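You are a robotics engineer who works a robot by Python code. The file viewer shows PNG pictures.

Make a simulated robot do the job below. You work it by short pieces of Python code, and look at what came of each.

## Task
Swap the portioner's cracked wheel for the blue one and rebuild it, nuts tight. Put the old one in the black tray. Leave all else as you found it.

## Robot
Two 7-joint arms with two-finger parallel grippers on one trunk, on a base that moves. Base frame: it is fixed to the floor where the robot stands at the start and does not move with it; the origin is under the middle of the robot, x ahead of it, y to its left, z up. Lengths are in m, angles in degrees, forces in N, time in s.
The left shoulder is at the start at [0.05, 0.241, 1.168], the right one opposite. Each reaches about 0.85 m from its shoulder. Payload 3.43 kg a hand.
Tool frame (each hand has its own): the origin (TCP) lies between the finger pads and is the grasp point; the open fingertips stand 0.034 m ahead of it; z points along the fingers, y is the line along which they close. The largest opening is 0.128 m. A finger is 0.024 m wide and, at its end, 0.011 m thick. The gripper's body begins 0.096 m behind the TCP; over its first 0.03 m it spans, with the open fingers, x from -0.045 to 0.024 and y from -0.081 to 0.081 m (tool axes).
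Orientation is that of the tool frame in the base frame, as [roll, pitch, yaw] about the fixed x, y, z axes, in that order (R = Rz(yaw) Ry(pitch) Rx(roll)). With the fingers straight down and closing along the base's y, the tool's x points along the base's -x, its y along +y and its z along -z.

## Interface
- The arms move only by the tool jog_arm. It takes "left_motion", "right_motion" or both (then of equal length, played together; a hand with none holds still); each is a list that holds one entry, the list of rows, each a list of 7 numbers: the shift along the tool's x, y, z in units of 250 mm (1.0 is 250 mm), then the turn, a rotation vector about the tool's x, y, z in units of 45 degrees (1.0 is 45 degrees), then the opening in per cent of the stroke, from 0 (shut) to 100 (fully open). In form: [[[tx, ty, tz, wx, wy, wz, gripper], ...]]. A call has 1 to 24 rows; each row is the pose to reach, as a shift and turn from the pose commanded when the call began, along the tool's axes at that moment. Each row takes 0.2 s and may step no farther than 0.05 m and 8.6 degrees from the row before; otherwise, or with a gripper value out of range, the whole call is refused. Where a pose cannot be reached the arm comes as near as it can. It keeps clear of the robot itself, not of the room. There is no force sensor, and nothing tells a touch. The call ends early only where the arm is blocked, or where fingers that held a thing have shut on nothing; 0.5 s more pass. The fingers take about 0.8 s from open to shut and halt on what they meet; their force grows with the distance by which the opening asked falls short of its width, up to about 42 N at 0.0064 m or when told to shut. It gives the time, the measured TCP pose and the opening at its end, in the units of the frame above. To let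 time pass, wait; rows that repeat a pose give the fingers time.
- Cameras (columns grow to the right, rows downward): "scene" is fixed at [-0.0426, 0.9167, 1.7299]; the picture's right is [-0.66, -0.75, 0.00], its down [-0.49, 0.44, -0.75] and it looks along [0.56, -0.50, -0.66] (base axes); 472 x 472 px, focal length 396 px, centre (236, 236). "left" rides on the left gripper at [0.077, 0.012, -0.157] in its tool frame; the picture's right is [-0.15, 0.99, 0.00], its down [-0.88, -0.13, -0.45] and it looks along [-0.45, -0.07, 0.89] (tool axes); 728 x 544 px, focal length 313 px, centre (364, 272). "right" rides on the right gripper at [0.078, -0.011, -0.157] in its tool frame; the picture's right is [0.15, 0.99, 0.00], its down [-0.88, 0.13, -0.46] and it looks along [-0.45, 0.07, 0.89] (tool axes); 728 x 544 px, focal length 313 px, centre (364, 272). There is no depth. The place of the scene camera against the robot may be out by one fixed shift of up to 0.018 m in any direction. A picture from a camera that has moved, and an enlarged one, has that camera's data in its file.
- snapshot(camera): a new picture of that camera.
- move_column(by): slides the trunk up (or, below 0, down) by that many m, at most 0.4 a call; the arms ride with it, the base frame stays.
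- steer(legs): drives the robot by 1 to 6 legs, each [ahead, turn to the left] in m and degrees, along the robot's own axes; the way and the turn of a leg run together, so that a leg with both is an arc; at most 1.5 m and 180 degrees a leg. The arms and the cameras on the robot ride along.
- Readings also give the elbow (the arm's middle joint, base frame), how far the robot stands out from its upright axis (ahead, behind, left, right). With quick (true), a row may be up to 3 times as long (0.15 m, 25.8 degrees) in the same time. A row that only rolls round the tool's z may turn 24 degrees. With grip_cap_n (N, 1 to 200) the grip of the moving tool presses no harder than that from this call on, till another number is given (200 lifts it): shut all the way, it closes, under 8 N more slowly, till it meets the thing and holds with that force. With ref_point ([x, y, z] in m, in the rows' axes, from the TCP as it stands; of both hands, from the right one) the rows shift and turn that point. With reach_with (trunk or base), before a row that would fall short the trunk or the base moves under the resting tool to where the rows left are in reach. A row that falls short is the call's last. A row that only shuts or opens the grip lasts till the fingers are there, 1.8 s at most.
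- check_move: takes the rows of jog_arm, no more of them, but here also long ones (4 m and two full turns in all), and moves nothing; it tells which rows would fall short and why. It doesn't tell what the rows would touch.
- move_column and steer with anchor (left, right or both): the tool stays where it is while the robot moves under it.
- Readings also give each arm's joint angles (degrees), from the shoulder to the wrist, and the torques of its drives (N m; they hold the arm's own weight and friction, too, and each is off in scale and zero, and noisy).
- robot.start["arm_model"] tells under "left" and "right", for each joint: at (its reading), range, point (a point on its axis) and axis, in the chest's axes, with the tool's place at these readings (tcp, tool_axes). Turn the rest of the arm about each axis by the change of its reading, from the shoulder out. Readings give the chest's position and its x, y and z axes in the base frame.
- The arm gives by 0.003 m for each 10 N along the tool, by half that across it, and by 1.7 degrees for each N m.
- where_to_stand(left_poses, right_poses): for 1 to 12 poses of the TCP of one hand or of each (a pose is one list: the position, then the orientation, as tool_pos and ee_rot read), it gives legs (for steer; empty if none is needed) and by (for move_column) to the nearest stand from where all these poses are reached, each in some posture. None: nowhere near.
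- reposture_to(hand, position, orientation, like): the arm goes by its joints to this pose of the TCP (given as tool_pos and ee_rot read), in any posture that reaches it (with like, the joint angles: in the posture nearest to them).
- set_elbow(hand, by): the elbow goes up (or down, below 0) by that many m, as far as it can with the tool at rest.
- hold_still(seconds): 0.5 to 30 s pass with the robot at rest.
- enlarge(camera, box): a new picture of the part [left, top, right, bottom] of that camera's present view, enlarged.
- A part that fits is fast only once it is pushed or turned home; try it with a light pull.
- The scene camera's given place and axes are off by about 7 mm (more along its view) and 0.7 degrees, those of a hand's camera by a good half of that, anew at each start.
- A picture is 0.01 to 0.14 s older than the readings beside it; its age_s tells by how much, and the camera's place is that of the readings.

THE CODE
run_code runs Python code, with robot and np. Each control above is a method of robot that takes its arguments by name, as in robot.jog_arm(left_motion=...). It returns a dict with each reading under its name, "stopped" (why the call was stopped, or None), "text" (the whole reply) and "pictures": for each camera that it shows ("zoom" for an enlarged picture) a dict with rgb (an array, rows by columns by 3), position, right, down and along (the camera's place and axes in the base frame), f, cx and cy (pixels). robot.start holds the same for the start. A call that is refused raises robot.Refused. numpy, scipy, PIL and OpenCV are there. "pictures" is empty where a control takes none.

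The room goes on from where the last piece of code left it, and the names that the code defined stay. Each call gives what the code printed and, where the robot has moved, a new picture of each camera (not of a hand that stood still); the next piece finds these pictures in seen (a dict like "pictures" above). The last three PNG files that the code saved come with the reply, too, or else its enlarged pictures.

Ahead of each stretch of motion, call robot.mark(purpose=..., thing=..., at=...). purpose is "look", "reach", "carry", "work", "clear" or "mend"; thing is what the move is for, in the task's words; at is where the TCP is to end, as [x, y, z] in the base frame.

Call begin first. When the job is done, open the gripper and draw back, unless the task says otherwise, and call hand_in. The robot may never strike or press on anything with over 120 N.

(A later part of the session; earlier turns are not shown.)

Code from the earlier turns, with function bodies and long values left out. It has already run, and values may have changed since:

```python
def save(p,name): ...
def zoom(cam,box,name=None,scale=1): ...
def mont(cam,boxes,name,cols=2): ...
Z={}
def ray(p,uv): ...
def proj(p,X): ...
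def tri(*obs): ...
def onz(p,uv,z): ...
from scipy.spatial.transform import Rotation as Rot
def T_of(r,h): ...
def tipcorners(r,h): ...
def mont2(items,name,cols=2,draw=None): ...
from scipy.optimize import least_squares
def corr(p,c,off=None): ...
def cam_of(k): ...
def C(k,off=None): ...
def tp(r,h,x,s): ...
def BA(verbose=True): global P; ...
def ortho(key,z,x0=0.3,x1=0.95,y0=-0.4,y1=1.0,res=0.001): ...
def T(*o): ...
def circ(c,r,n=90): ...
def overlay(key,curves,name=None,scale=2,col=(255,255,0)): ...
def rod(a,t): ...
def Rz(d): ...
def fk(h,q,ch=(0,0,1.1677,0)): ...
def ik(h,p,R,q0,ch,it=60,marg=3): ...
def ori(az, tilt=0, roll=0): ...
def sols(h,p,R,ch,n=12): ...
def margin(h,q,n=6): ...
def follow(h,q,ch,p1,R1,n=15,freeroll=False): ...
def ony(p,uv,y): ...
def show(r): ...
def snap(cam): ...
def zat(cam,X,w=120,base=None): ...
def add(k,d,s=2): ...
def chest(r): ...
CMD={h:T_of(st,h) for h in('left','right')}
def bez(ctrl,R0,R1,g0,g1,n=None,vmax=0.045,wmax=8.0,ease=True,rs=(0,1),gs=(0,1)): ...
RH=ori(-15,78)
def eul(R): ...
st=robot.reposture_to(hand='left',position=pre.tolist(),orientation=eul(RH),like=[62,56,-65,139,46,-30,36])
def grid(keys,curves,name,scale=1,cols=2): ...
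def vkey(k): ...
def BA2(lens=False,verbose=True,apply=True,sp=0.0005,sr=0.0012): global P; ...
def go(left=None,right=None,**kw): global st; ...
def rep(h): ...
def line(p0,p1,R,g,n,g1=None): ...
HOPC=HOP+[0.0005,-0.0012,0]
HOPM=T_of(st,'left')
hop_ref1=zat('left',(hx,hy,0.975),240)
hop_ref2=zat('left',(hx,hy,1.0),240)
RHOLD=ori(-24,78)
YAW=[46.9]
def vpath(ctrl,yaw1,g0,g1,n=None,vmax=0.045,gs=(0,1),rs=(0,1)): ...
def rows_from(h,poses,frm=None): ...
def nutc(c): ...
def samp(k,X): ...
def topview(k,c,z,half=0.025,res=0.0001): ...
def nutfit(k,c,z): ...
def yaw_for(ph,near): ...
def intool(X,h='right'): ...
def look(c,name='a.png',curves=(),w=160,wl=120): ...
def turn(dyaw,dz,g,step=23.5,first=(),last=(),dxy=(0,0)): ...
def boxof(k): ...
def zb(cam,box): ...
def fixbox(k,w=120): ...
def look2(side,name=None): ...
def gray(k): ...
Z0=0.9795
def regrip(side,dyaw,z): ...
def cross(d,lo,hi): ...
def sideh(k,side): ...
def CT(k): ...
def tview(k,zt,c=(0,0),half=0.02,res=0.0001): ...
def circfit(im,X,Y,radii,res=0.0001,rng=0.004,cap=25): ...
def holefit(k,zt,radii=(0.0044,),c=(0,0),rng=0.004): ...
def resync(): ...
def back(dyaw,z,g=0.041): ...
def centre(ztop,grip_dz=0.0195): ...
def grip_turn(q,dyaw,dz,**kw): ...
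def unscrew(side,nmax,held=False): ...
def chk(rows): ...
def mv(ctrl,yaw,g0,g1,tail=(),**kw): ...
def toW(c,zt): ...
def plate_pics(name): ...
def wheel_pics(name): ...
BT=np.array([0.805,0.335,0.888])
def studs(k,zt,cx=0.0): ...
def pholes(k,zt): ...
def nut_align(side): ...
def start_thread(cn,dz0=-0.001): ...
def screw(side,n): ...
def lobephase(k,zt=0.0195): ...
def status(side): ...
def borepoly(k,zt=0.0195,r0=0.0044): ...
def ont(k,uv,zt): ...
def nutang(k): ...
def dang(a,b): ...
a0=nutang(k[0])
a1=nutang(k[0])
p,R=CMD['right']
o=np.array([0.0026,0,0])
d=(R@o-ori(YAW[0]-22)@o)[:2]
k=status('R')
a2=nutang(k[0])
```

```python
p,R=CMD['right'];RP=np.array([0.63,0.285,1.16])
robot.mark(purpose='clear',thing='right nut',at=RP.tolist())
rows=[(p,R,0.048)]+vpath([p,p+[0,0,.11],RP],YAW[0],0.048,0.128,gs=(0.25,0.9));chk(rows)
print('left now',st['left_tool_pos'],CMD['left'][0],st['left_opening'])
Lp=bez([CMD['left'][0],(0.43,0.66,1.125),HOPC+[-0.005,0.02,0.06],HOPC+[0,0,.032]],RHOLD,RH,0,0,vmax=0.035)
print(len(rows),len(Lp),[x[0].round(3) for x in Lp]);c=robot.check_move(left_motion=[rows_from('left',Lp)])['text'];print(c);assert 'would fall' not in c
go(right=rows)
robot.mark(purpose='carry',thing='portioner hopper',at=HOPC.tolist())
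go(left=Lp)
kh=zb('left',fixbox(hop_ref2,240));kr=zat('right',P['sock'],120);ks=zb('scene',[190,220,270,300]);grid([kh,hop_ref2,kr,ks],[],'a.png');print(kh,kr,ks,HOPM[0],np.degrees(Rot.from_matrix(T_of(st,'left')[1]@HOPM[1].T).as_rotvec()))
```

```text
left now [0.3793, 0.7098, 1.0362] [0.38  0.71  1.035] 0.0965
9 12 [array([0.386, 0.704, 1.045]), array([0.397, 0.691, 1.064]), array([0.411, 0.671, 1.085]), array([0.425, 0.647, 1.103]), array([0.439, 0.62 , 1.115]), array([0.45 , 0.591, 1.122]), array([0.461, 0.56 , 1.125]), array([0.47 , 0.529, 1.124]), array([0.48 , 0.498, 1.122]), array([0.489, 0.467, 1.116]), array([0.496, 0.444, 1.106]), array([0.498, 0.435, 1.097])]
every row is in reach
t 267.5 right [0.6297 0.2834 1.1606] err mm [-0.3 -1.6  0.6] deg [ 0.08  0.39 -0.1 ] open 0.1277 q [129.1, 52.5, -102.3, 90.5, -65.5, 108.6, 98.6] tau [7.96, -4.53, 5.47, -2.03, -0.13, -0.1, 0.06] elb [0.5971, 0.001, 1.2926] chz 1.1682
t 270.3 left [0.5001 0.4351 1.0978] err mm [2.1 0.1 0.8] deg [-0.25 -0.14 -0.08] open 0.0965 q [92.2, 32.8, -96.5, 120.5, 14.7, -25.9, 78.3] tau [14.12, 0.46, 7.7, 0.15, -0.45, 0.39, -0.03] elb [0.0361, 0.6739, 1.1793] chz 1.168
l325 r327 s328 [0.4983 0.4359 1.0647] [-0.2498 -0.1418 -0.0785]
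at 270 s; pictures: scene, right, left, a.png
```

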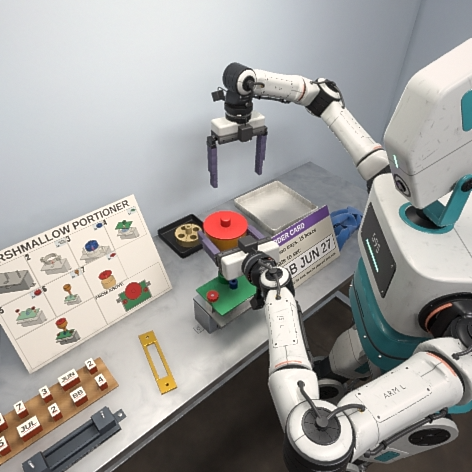

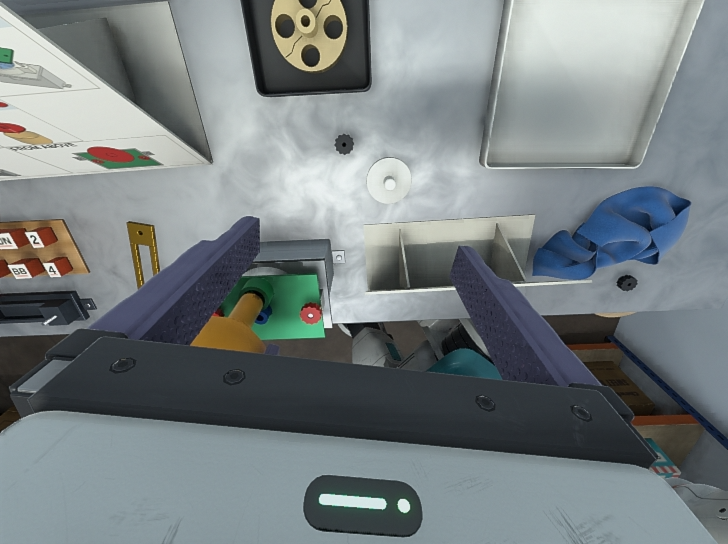

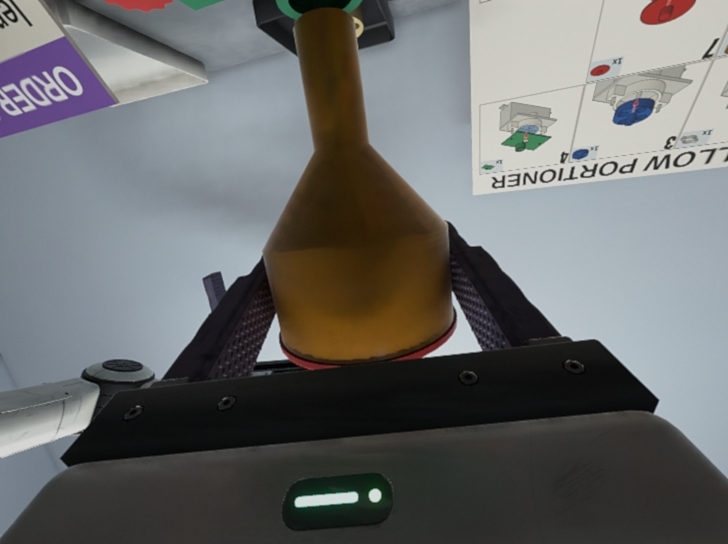

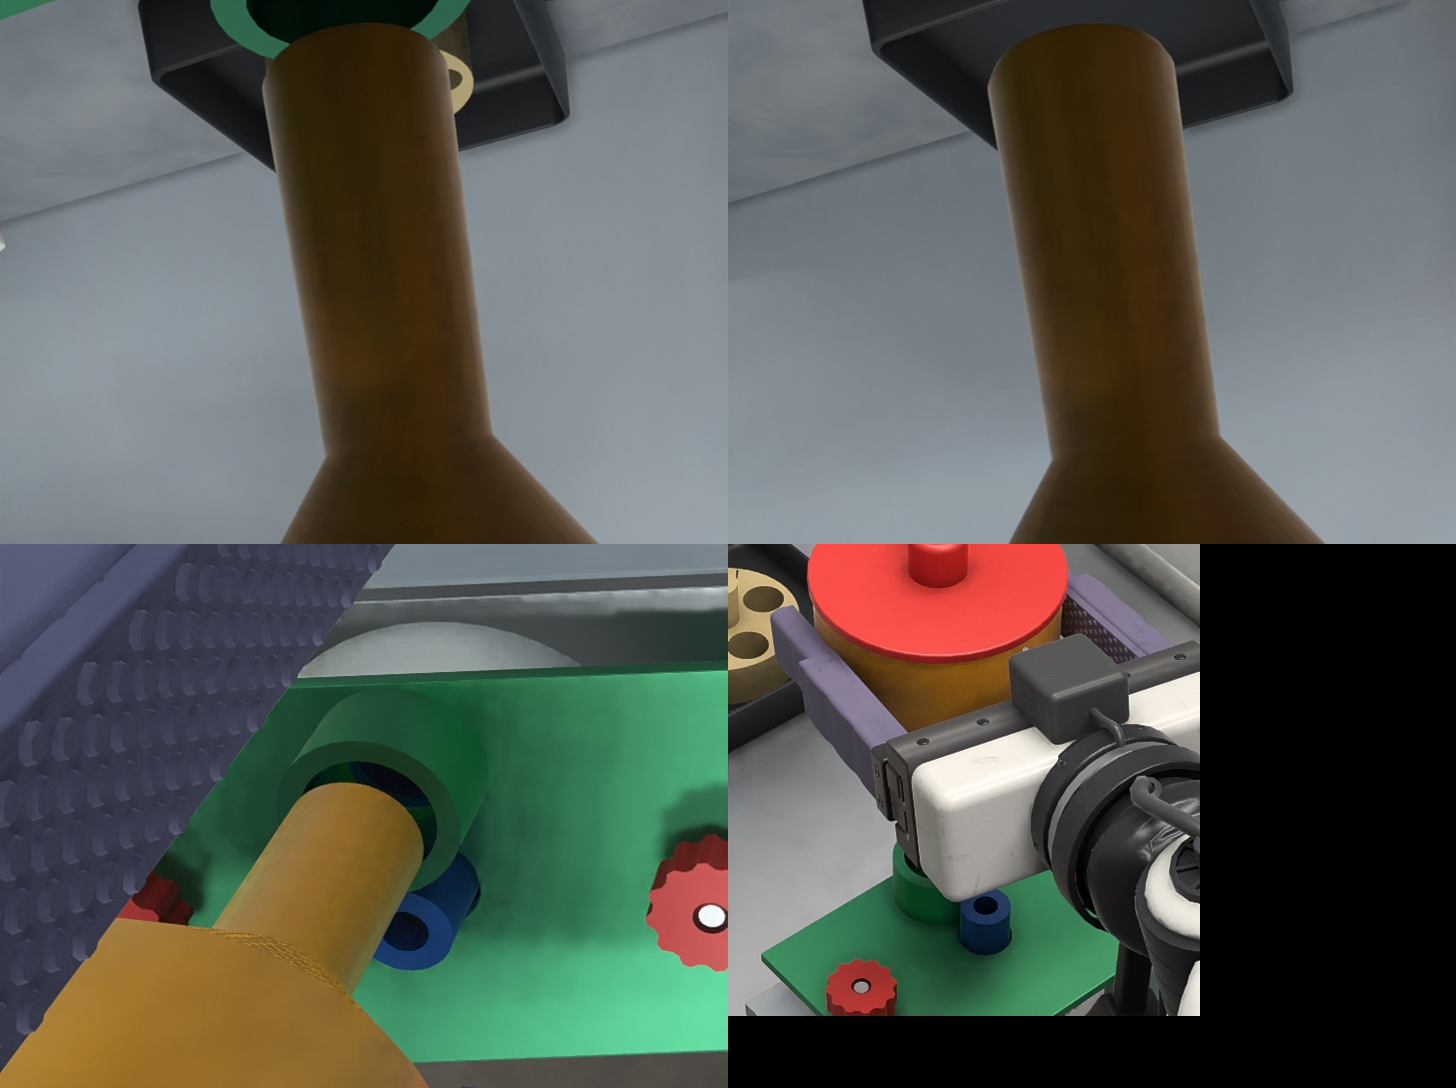

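```python
def cfit(pts,rs):
    s=least_squares(lambda c:np.linalg.norm(pts[:,:2]-c,axis=1)-rs,P['sock'][:2]);return s.x,np.abs(s.fun).max()
def bearing(k,pts): return np.array([np.arctan2(*ray(C(k),u)[1][[1,0]]) for u in pts])
sl,e=cfit(np.array([onz(C(kh),u,0.9665) for u in[(211,3),(240,42),(272,58),(440,40),(469,3),(247,3),(290,40),(415,26),(437,2)]]),np.array([.0198]*5+[.0148]*4));print(sl,e)
im,X,Y=topview(kr,P['sock'],0.966,half=0.03);sr,s=circfit(im,X,Y,(0.0148,0.0198),rng=0.006);print(sr,s)
A=[];b=[]
for k_,sc,pts in((kh,sl,[(263,90),(449,65),(326,455),(490,432)]),(kr,sr,[(290,271),(421,318),(215,378),(348,446)])):
    be=bearing(k_,pts);o=C(k_)['position'][:2];a=be[:2].mean();n=np.array([-np.sin(a),np.cos(a)]);off=n@(sc-o)
    print(np.degrees(be),'socket minus spout along',n,off*1000,'width',abs(be[0]-be[1])*np.linalg.norm(sc-o));A.append(n);b.append(off)
print(np.linalg.lstsq(np.vstack([A,0.3*np.eye(2)]),np.r_[b,0,0],rcond=None)[0]*1000, np.linalg.solve(A,b)*1000)
overlay(kr,[circ((*sr,0.966),.0148),circ((*sr,0.966),.0198),circ((*sr,0.9795),.014),circ((*sr,1.02),.014)],'a.png');
overlay(kh,[circ((*sl,0.9665),.0148),circ((*sl,0.9665),.0198),circ((*sl,0.9795),.014),circ((*sl,1.03),.014)],'b.png');
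```

```text
[0.4981 0.4365] 0.0012980477080993084
[0.4986 0.4336] 2.32
[-24.351  -14.712  -24.1497 -14.808 ] socket minus spout along [0.3343 0.9425] 0.3467544967643395 width 0.028643645677505054
[139.4952 145.6199 139.3686 145.422 ] socket minus spout along [-0.608 -0.794] 0.20117075351748887 width 0.02845892347875886
[-0.5078  0.3557] [-1.5117  0.9042]
at 270 s; pictures: a.png, b.png
```

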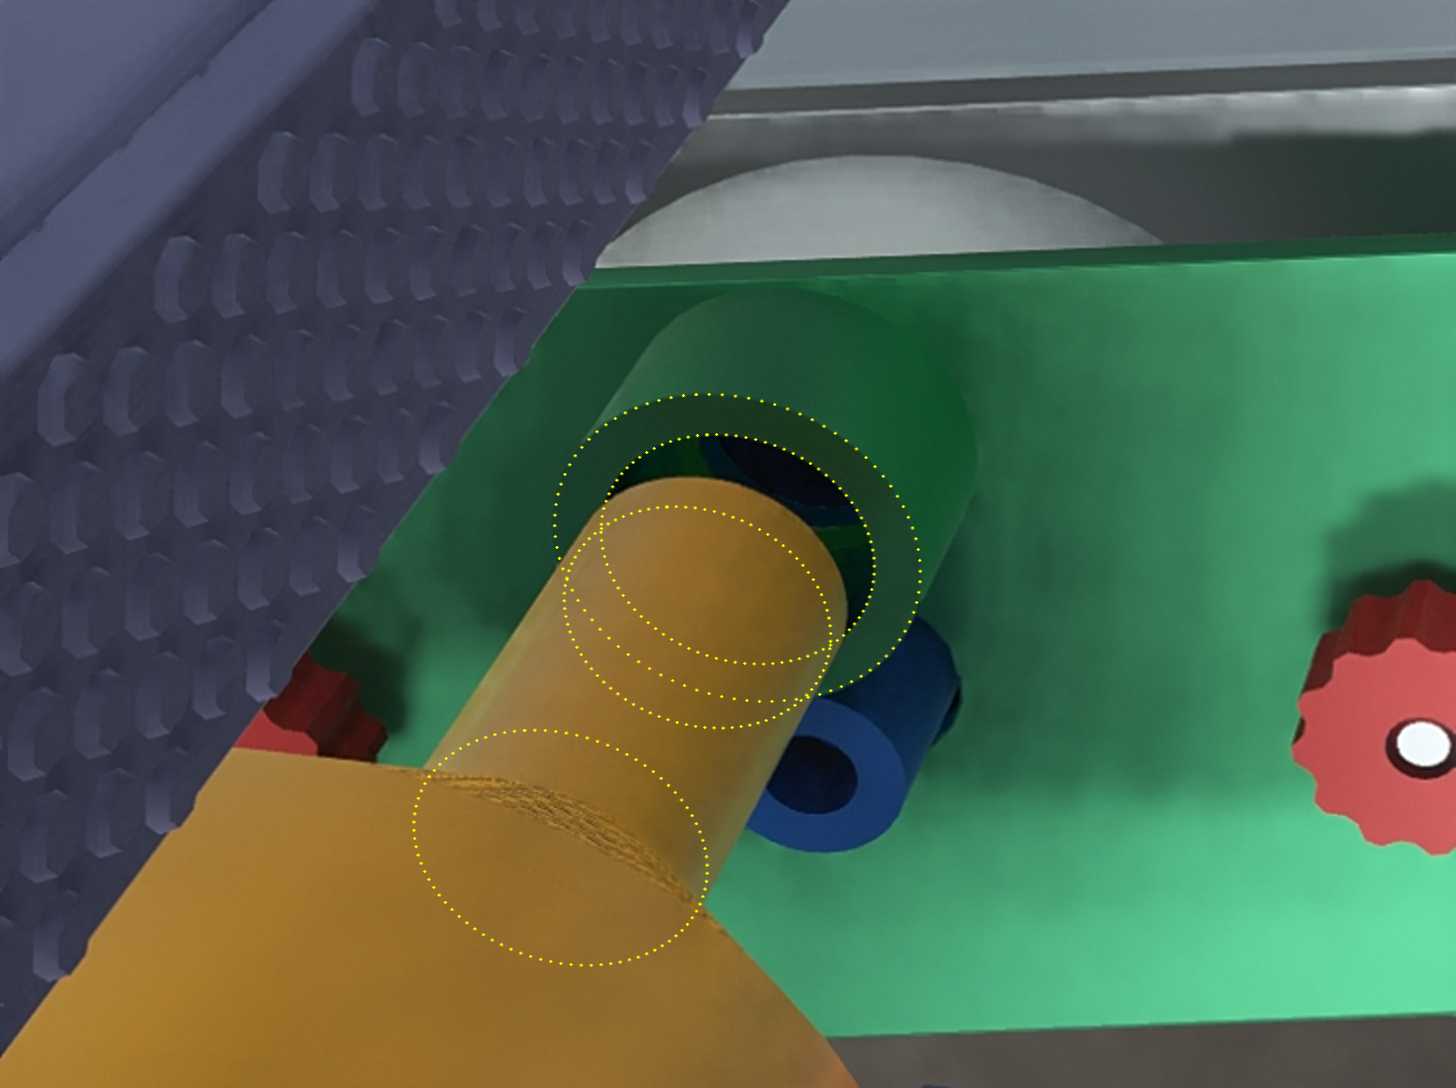

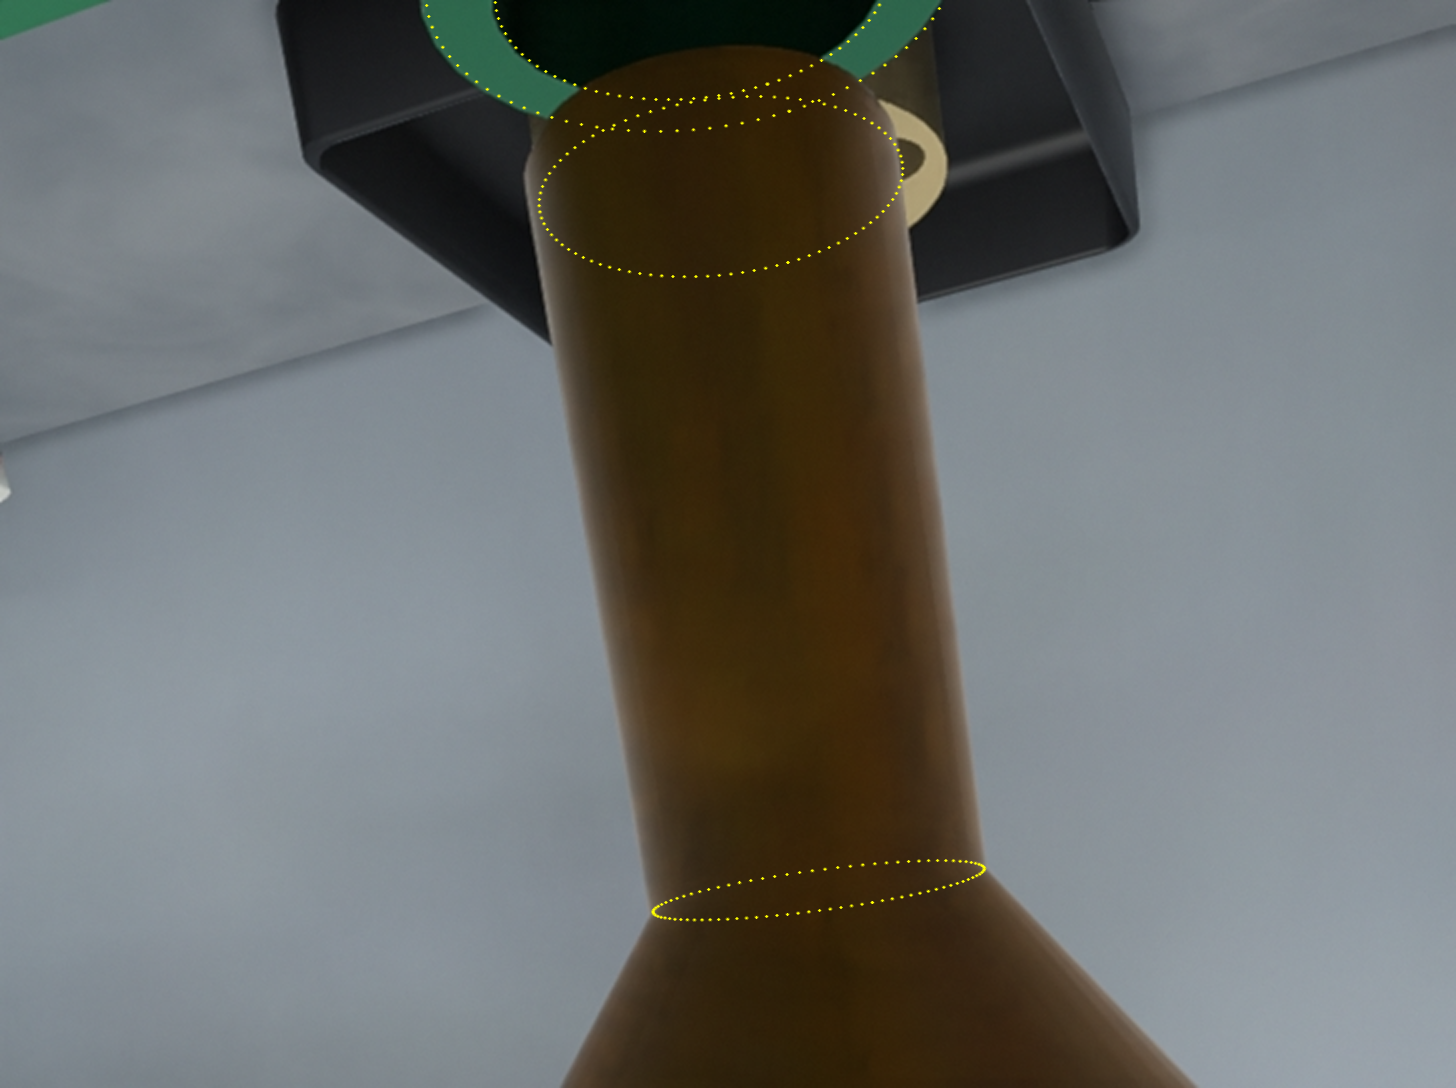

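```python
H2=HOPC+[-0.0009,0.0006,0]
go(left=[(H2+[0,0,z],RH,0) for z in(.030,.027,.024,.021,.018,.016)])
kh=zb('left',fixbox(hop_ref1,240));kr=zat('right',P['sock'],120);grid([kh,kr],[],'a.png')
assert st['left_tool_pos'][2]-CMD['left'][0][2]<0.0025
go(left=[(H2+[0,0,z],RH,0) for z in(.011,.006,.002,-0.0005,-0.002)])
kh=zb('left',fixbox(hop_ref1,240));kr=zat('right',P['sock'],120);grid([kh,hop_ref1,kr],[],'b.png')
```

```text
t 271.8 left [0.4979 0.4363 1.0806] err mm [ 0.8  0.7 -0.4] deg [-0.27 -0.14 -0.08] open 0.0965 q [88.7, 33.2, -96.1, 120.4, 11.8, -25.8, 77.8] tau [13.23, -0.14, 8.26, 0.78, -0.61, 0.24, 0.03] elb [0.0344, 0.6768, 1.1597] chz 1.1679
t 272.9 left [0.4984 0.4364 1.066 ] err mm [1.3 0.8 3. ] deg [-0.23 -0.15 -0.28] open 0.0965 q [85.2, 33.3, -95.6, 120.0, 9.0, -25.7, 77.3] tau [12.06, 0.59, 7.05, 1.38, -0.43, 0.16, -0.03] elb [0.0347, 0.6757, 1.1374] chz 1.168
at 273 s; pictures: scene, left, a.png, b.png
```

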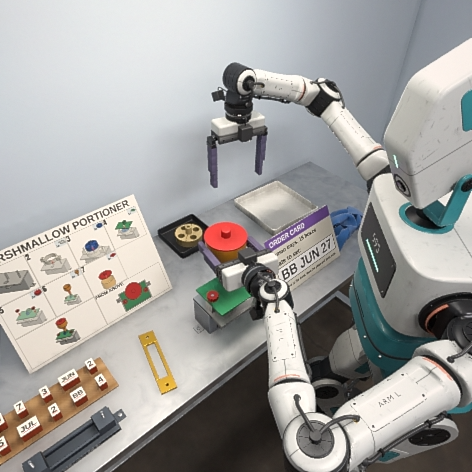

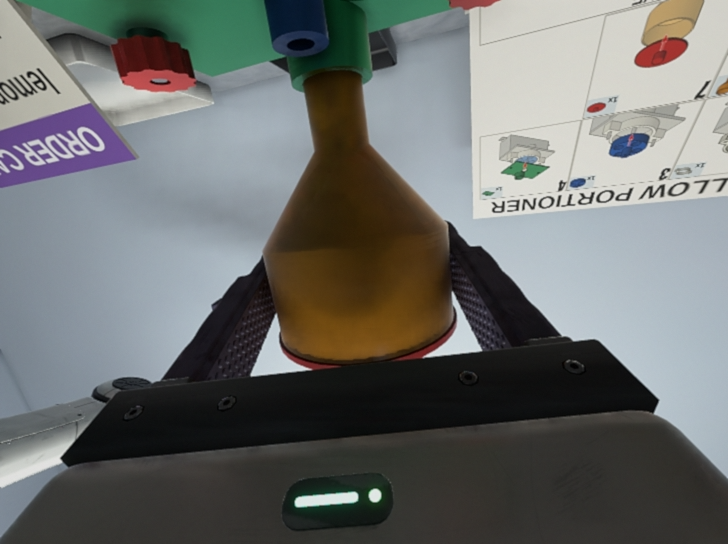

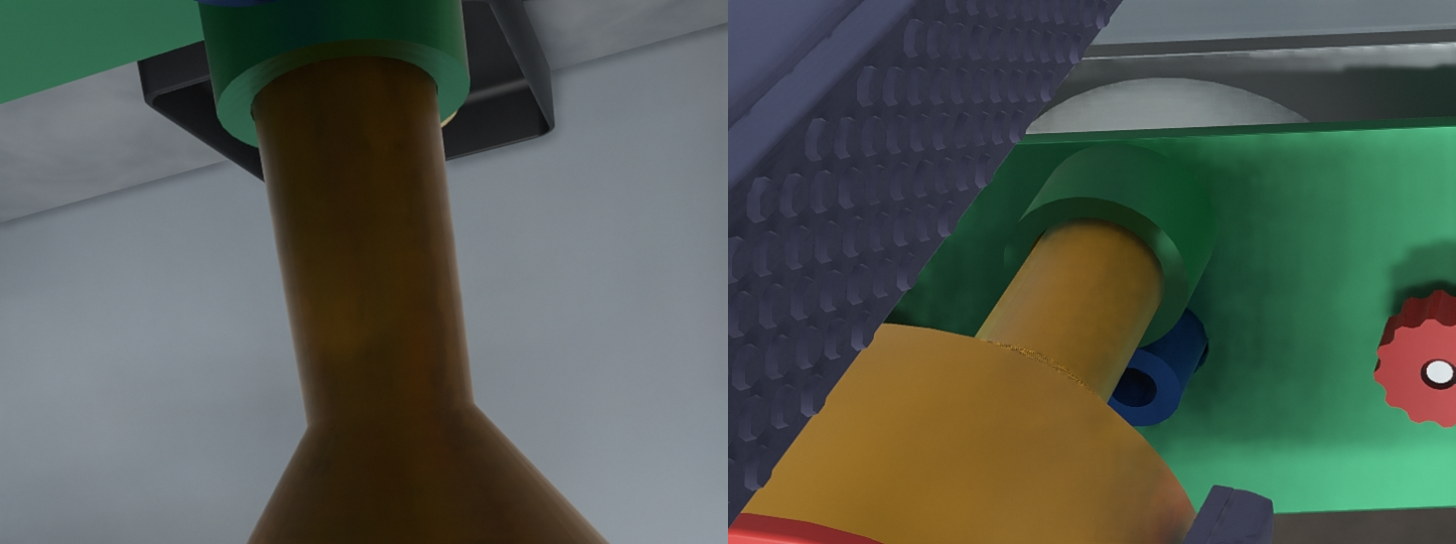

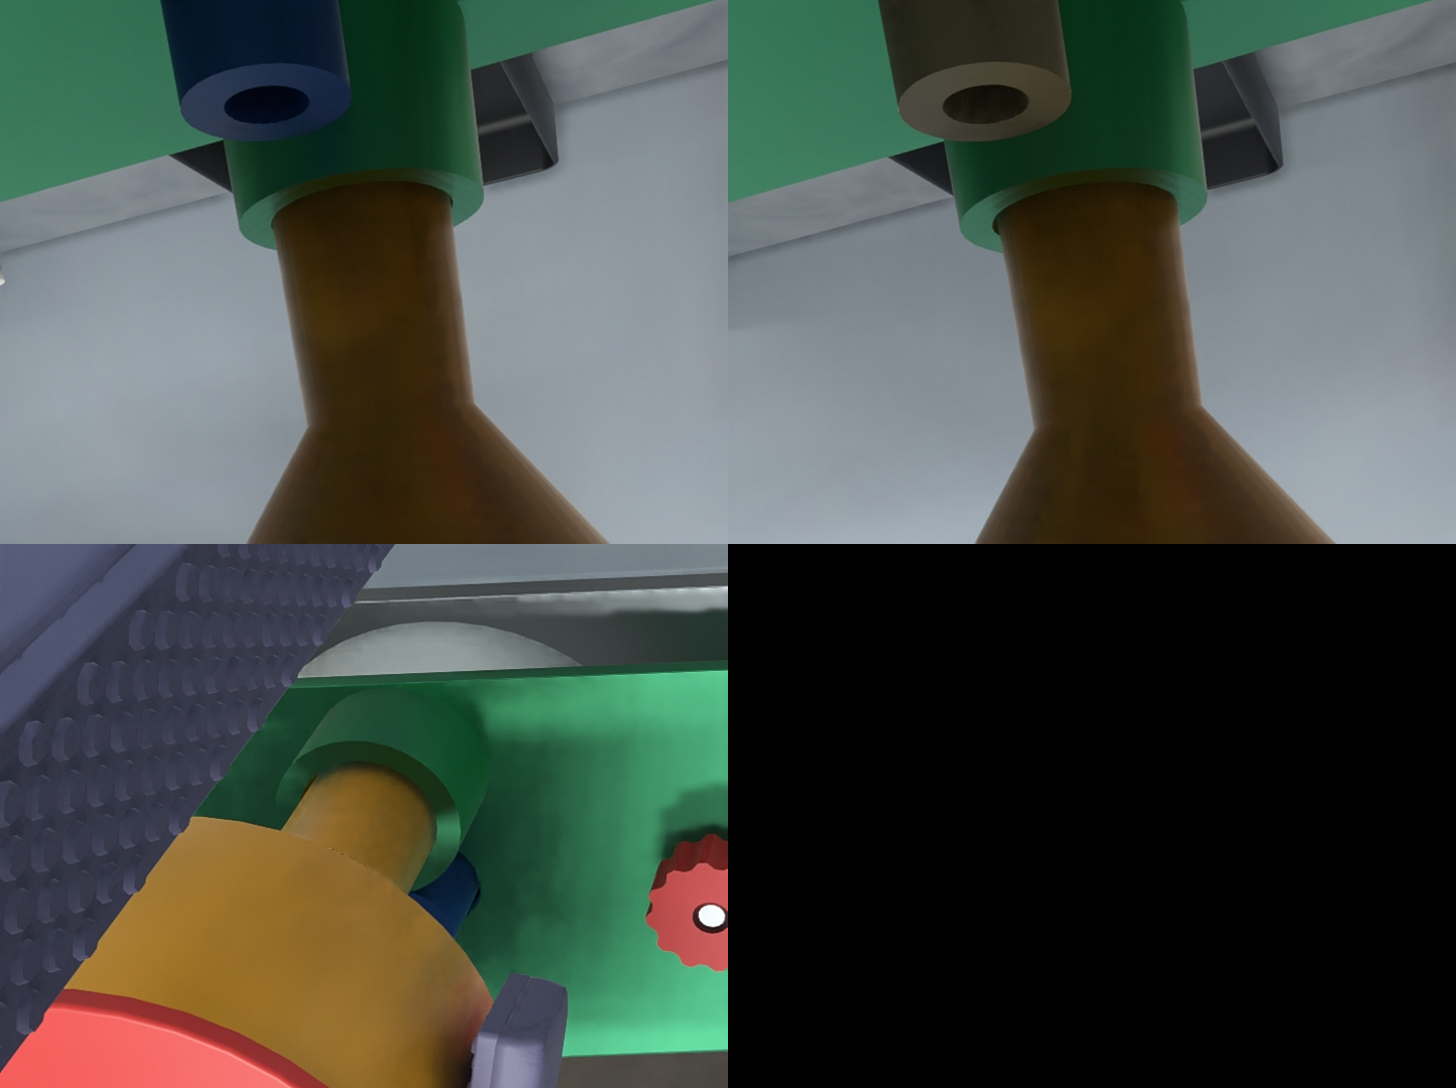

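```python
out=H2-0.11*RH[:,2];END=np.array([0.34,0.58,1.13])
robot.mark(purpose='clear',thing='portioner hopper',at=END.tolist())
rows=[(H2,RH,0),(H2,RH,.128)]+bez([H2,H2-0.05*RH[:,2],H2-0.135*RH[:,2],END],RH,RH,.128,.128,vmax=0.035)
c=robot.check_move(left_motion=[rows_from('left',rows)])['text'];print(c,[ (RH.T@(r[0]-H2)).round(3) for r in rows]);assert 'would fall' not in c
go(left=rows)
ka=zb('scene',[180,215,280,315]);kb=zb('scene',[150,170,250,270]);kc=zb('scene',[180,260,280,360]);grid([ka,'s5',kb,kc],[],'a.png')
kn=snap('scene');grid([kn,'s0'],[],'b.png',scale=1.5)
kr=zat('right',P['sock'],160);kt=zat('right',BT-[0,0,.04],200);grid([kr,kt],[],'c.png')
```

```text
every row is in reach [array([0., 0., 0.]), array([0., 0., 0.]), array([-0.   , -0.   , -0.013]), array([-0.  ,  0.  , -0.04]), array([ 0.   ,  0.   , -0.073]), array([-0.001,  0.002, -0.105]), array([-0.005,  0.019, -0.133]), array([-0.01 ,  0.041, -0.156]), array([-0.016,  0.067, -0.177]), array([-0.022,  0.088, -0.191]), array([-0.024,  0.099, -0.199])]
t 276.0 left [0.3405 0.578  1.1306] err mm [ 0.5 -2.   0.6] deg [ 0.09  0.08 -0.21] open 0.128 q [139.3, 66.5, -143.6, 127.1, 26.8, 11.8, 70.7] tau [8.43, -5.38, 6.59, -0.61, 0.29, 0.29, -0.02] elb [-0.1706, 0.6372, 1.2597] chz 1.1681
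at 276 s; pictures: scene, left, a.png, b.png, c.png
```

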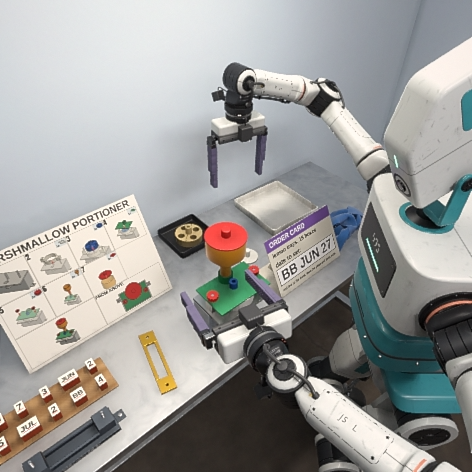

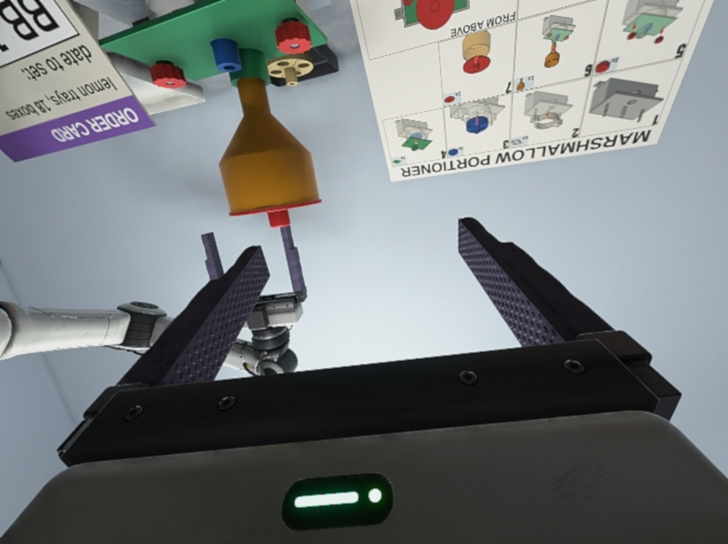

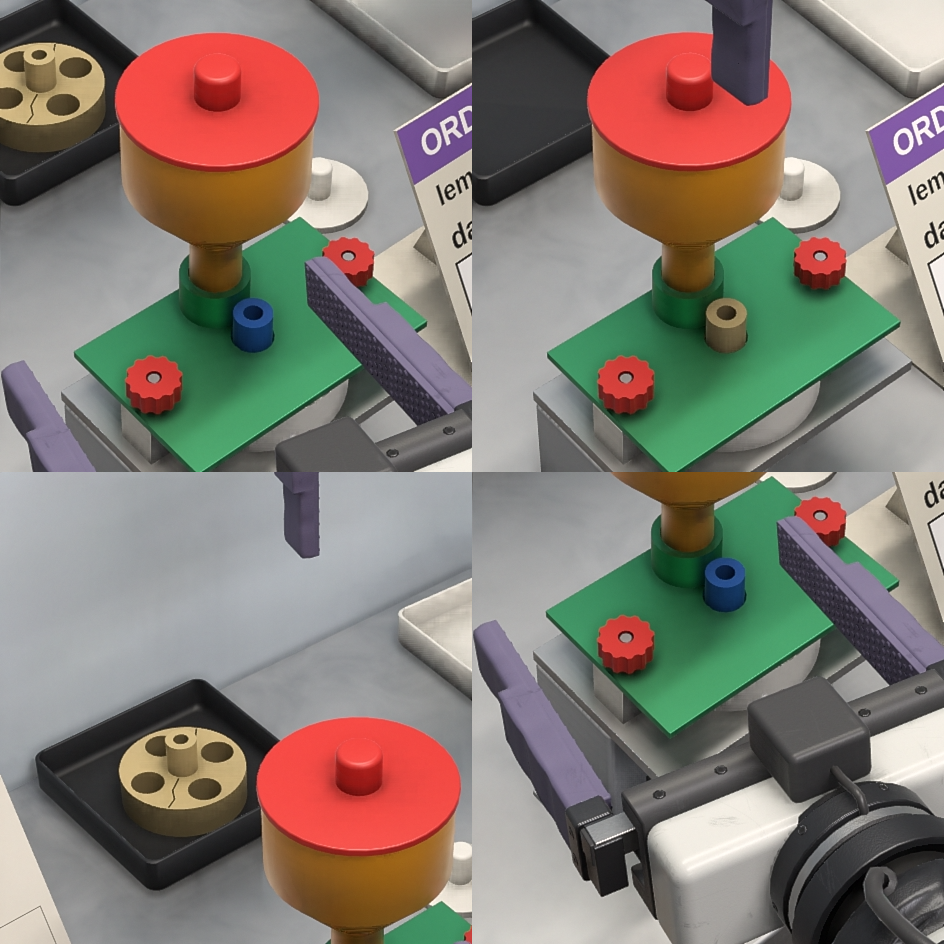

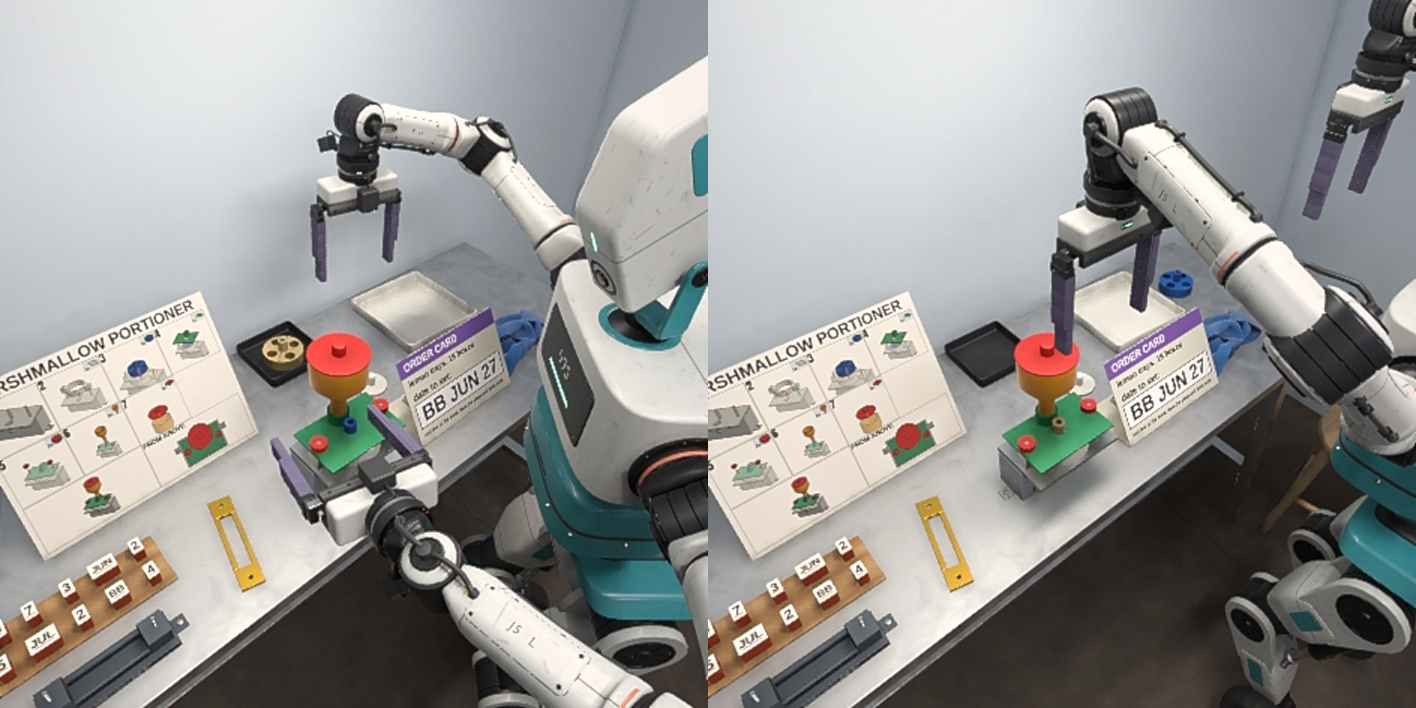

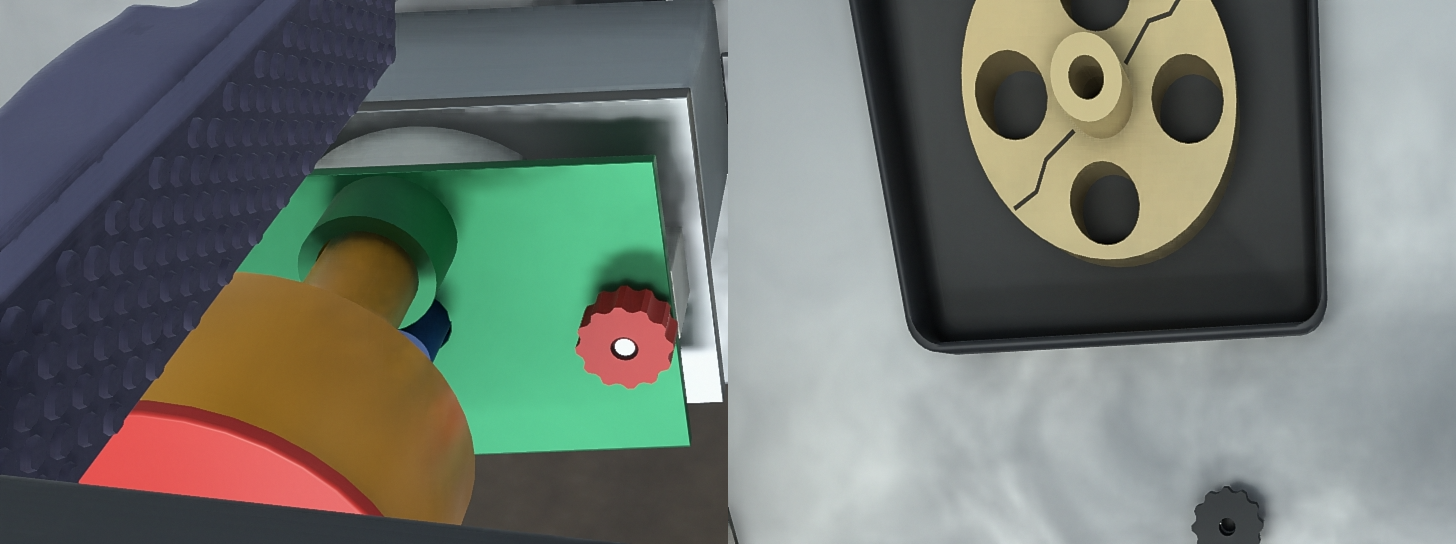

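Request:
hand_in()

```text
Handed in.
```

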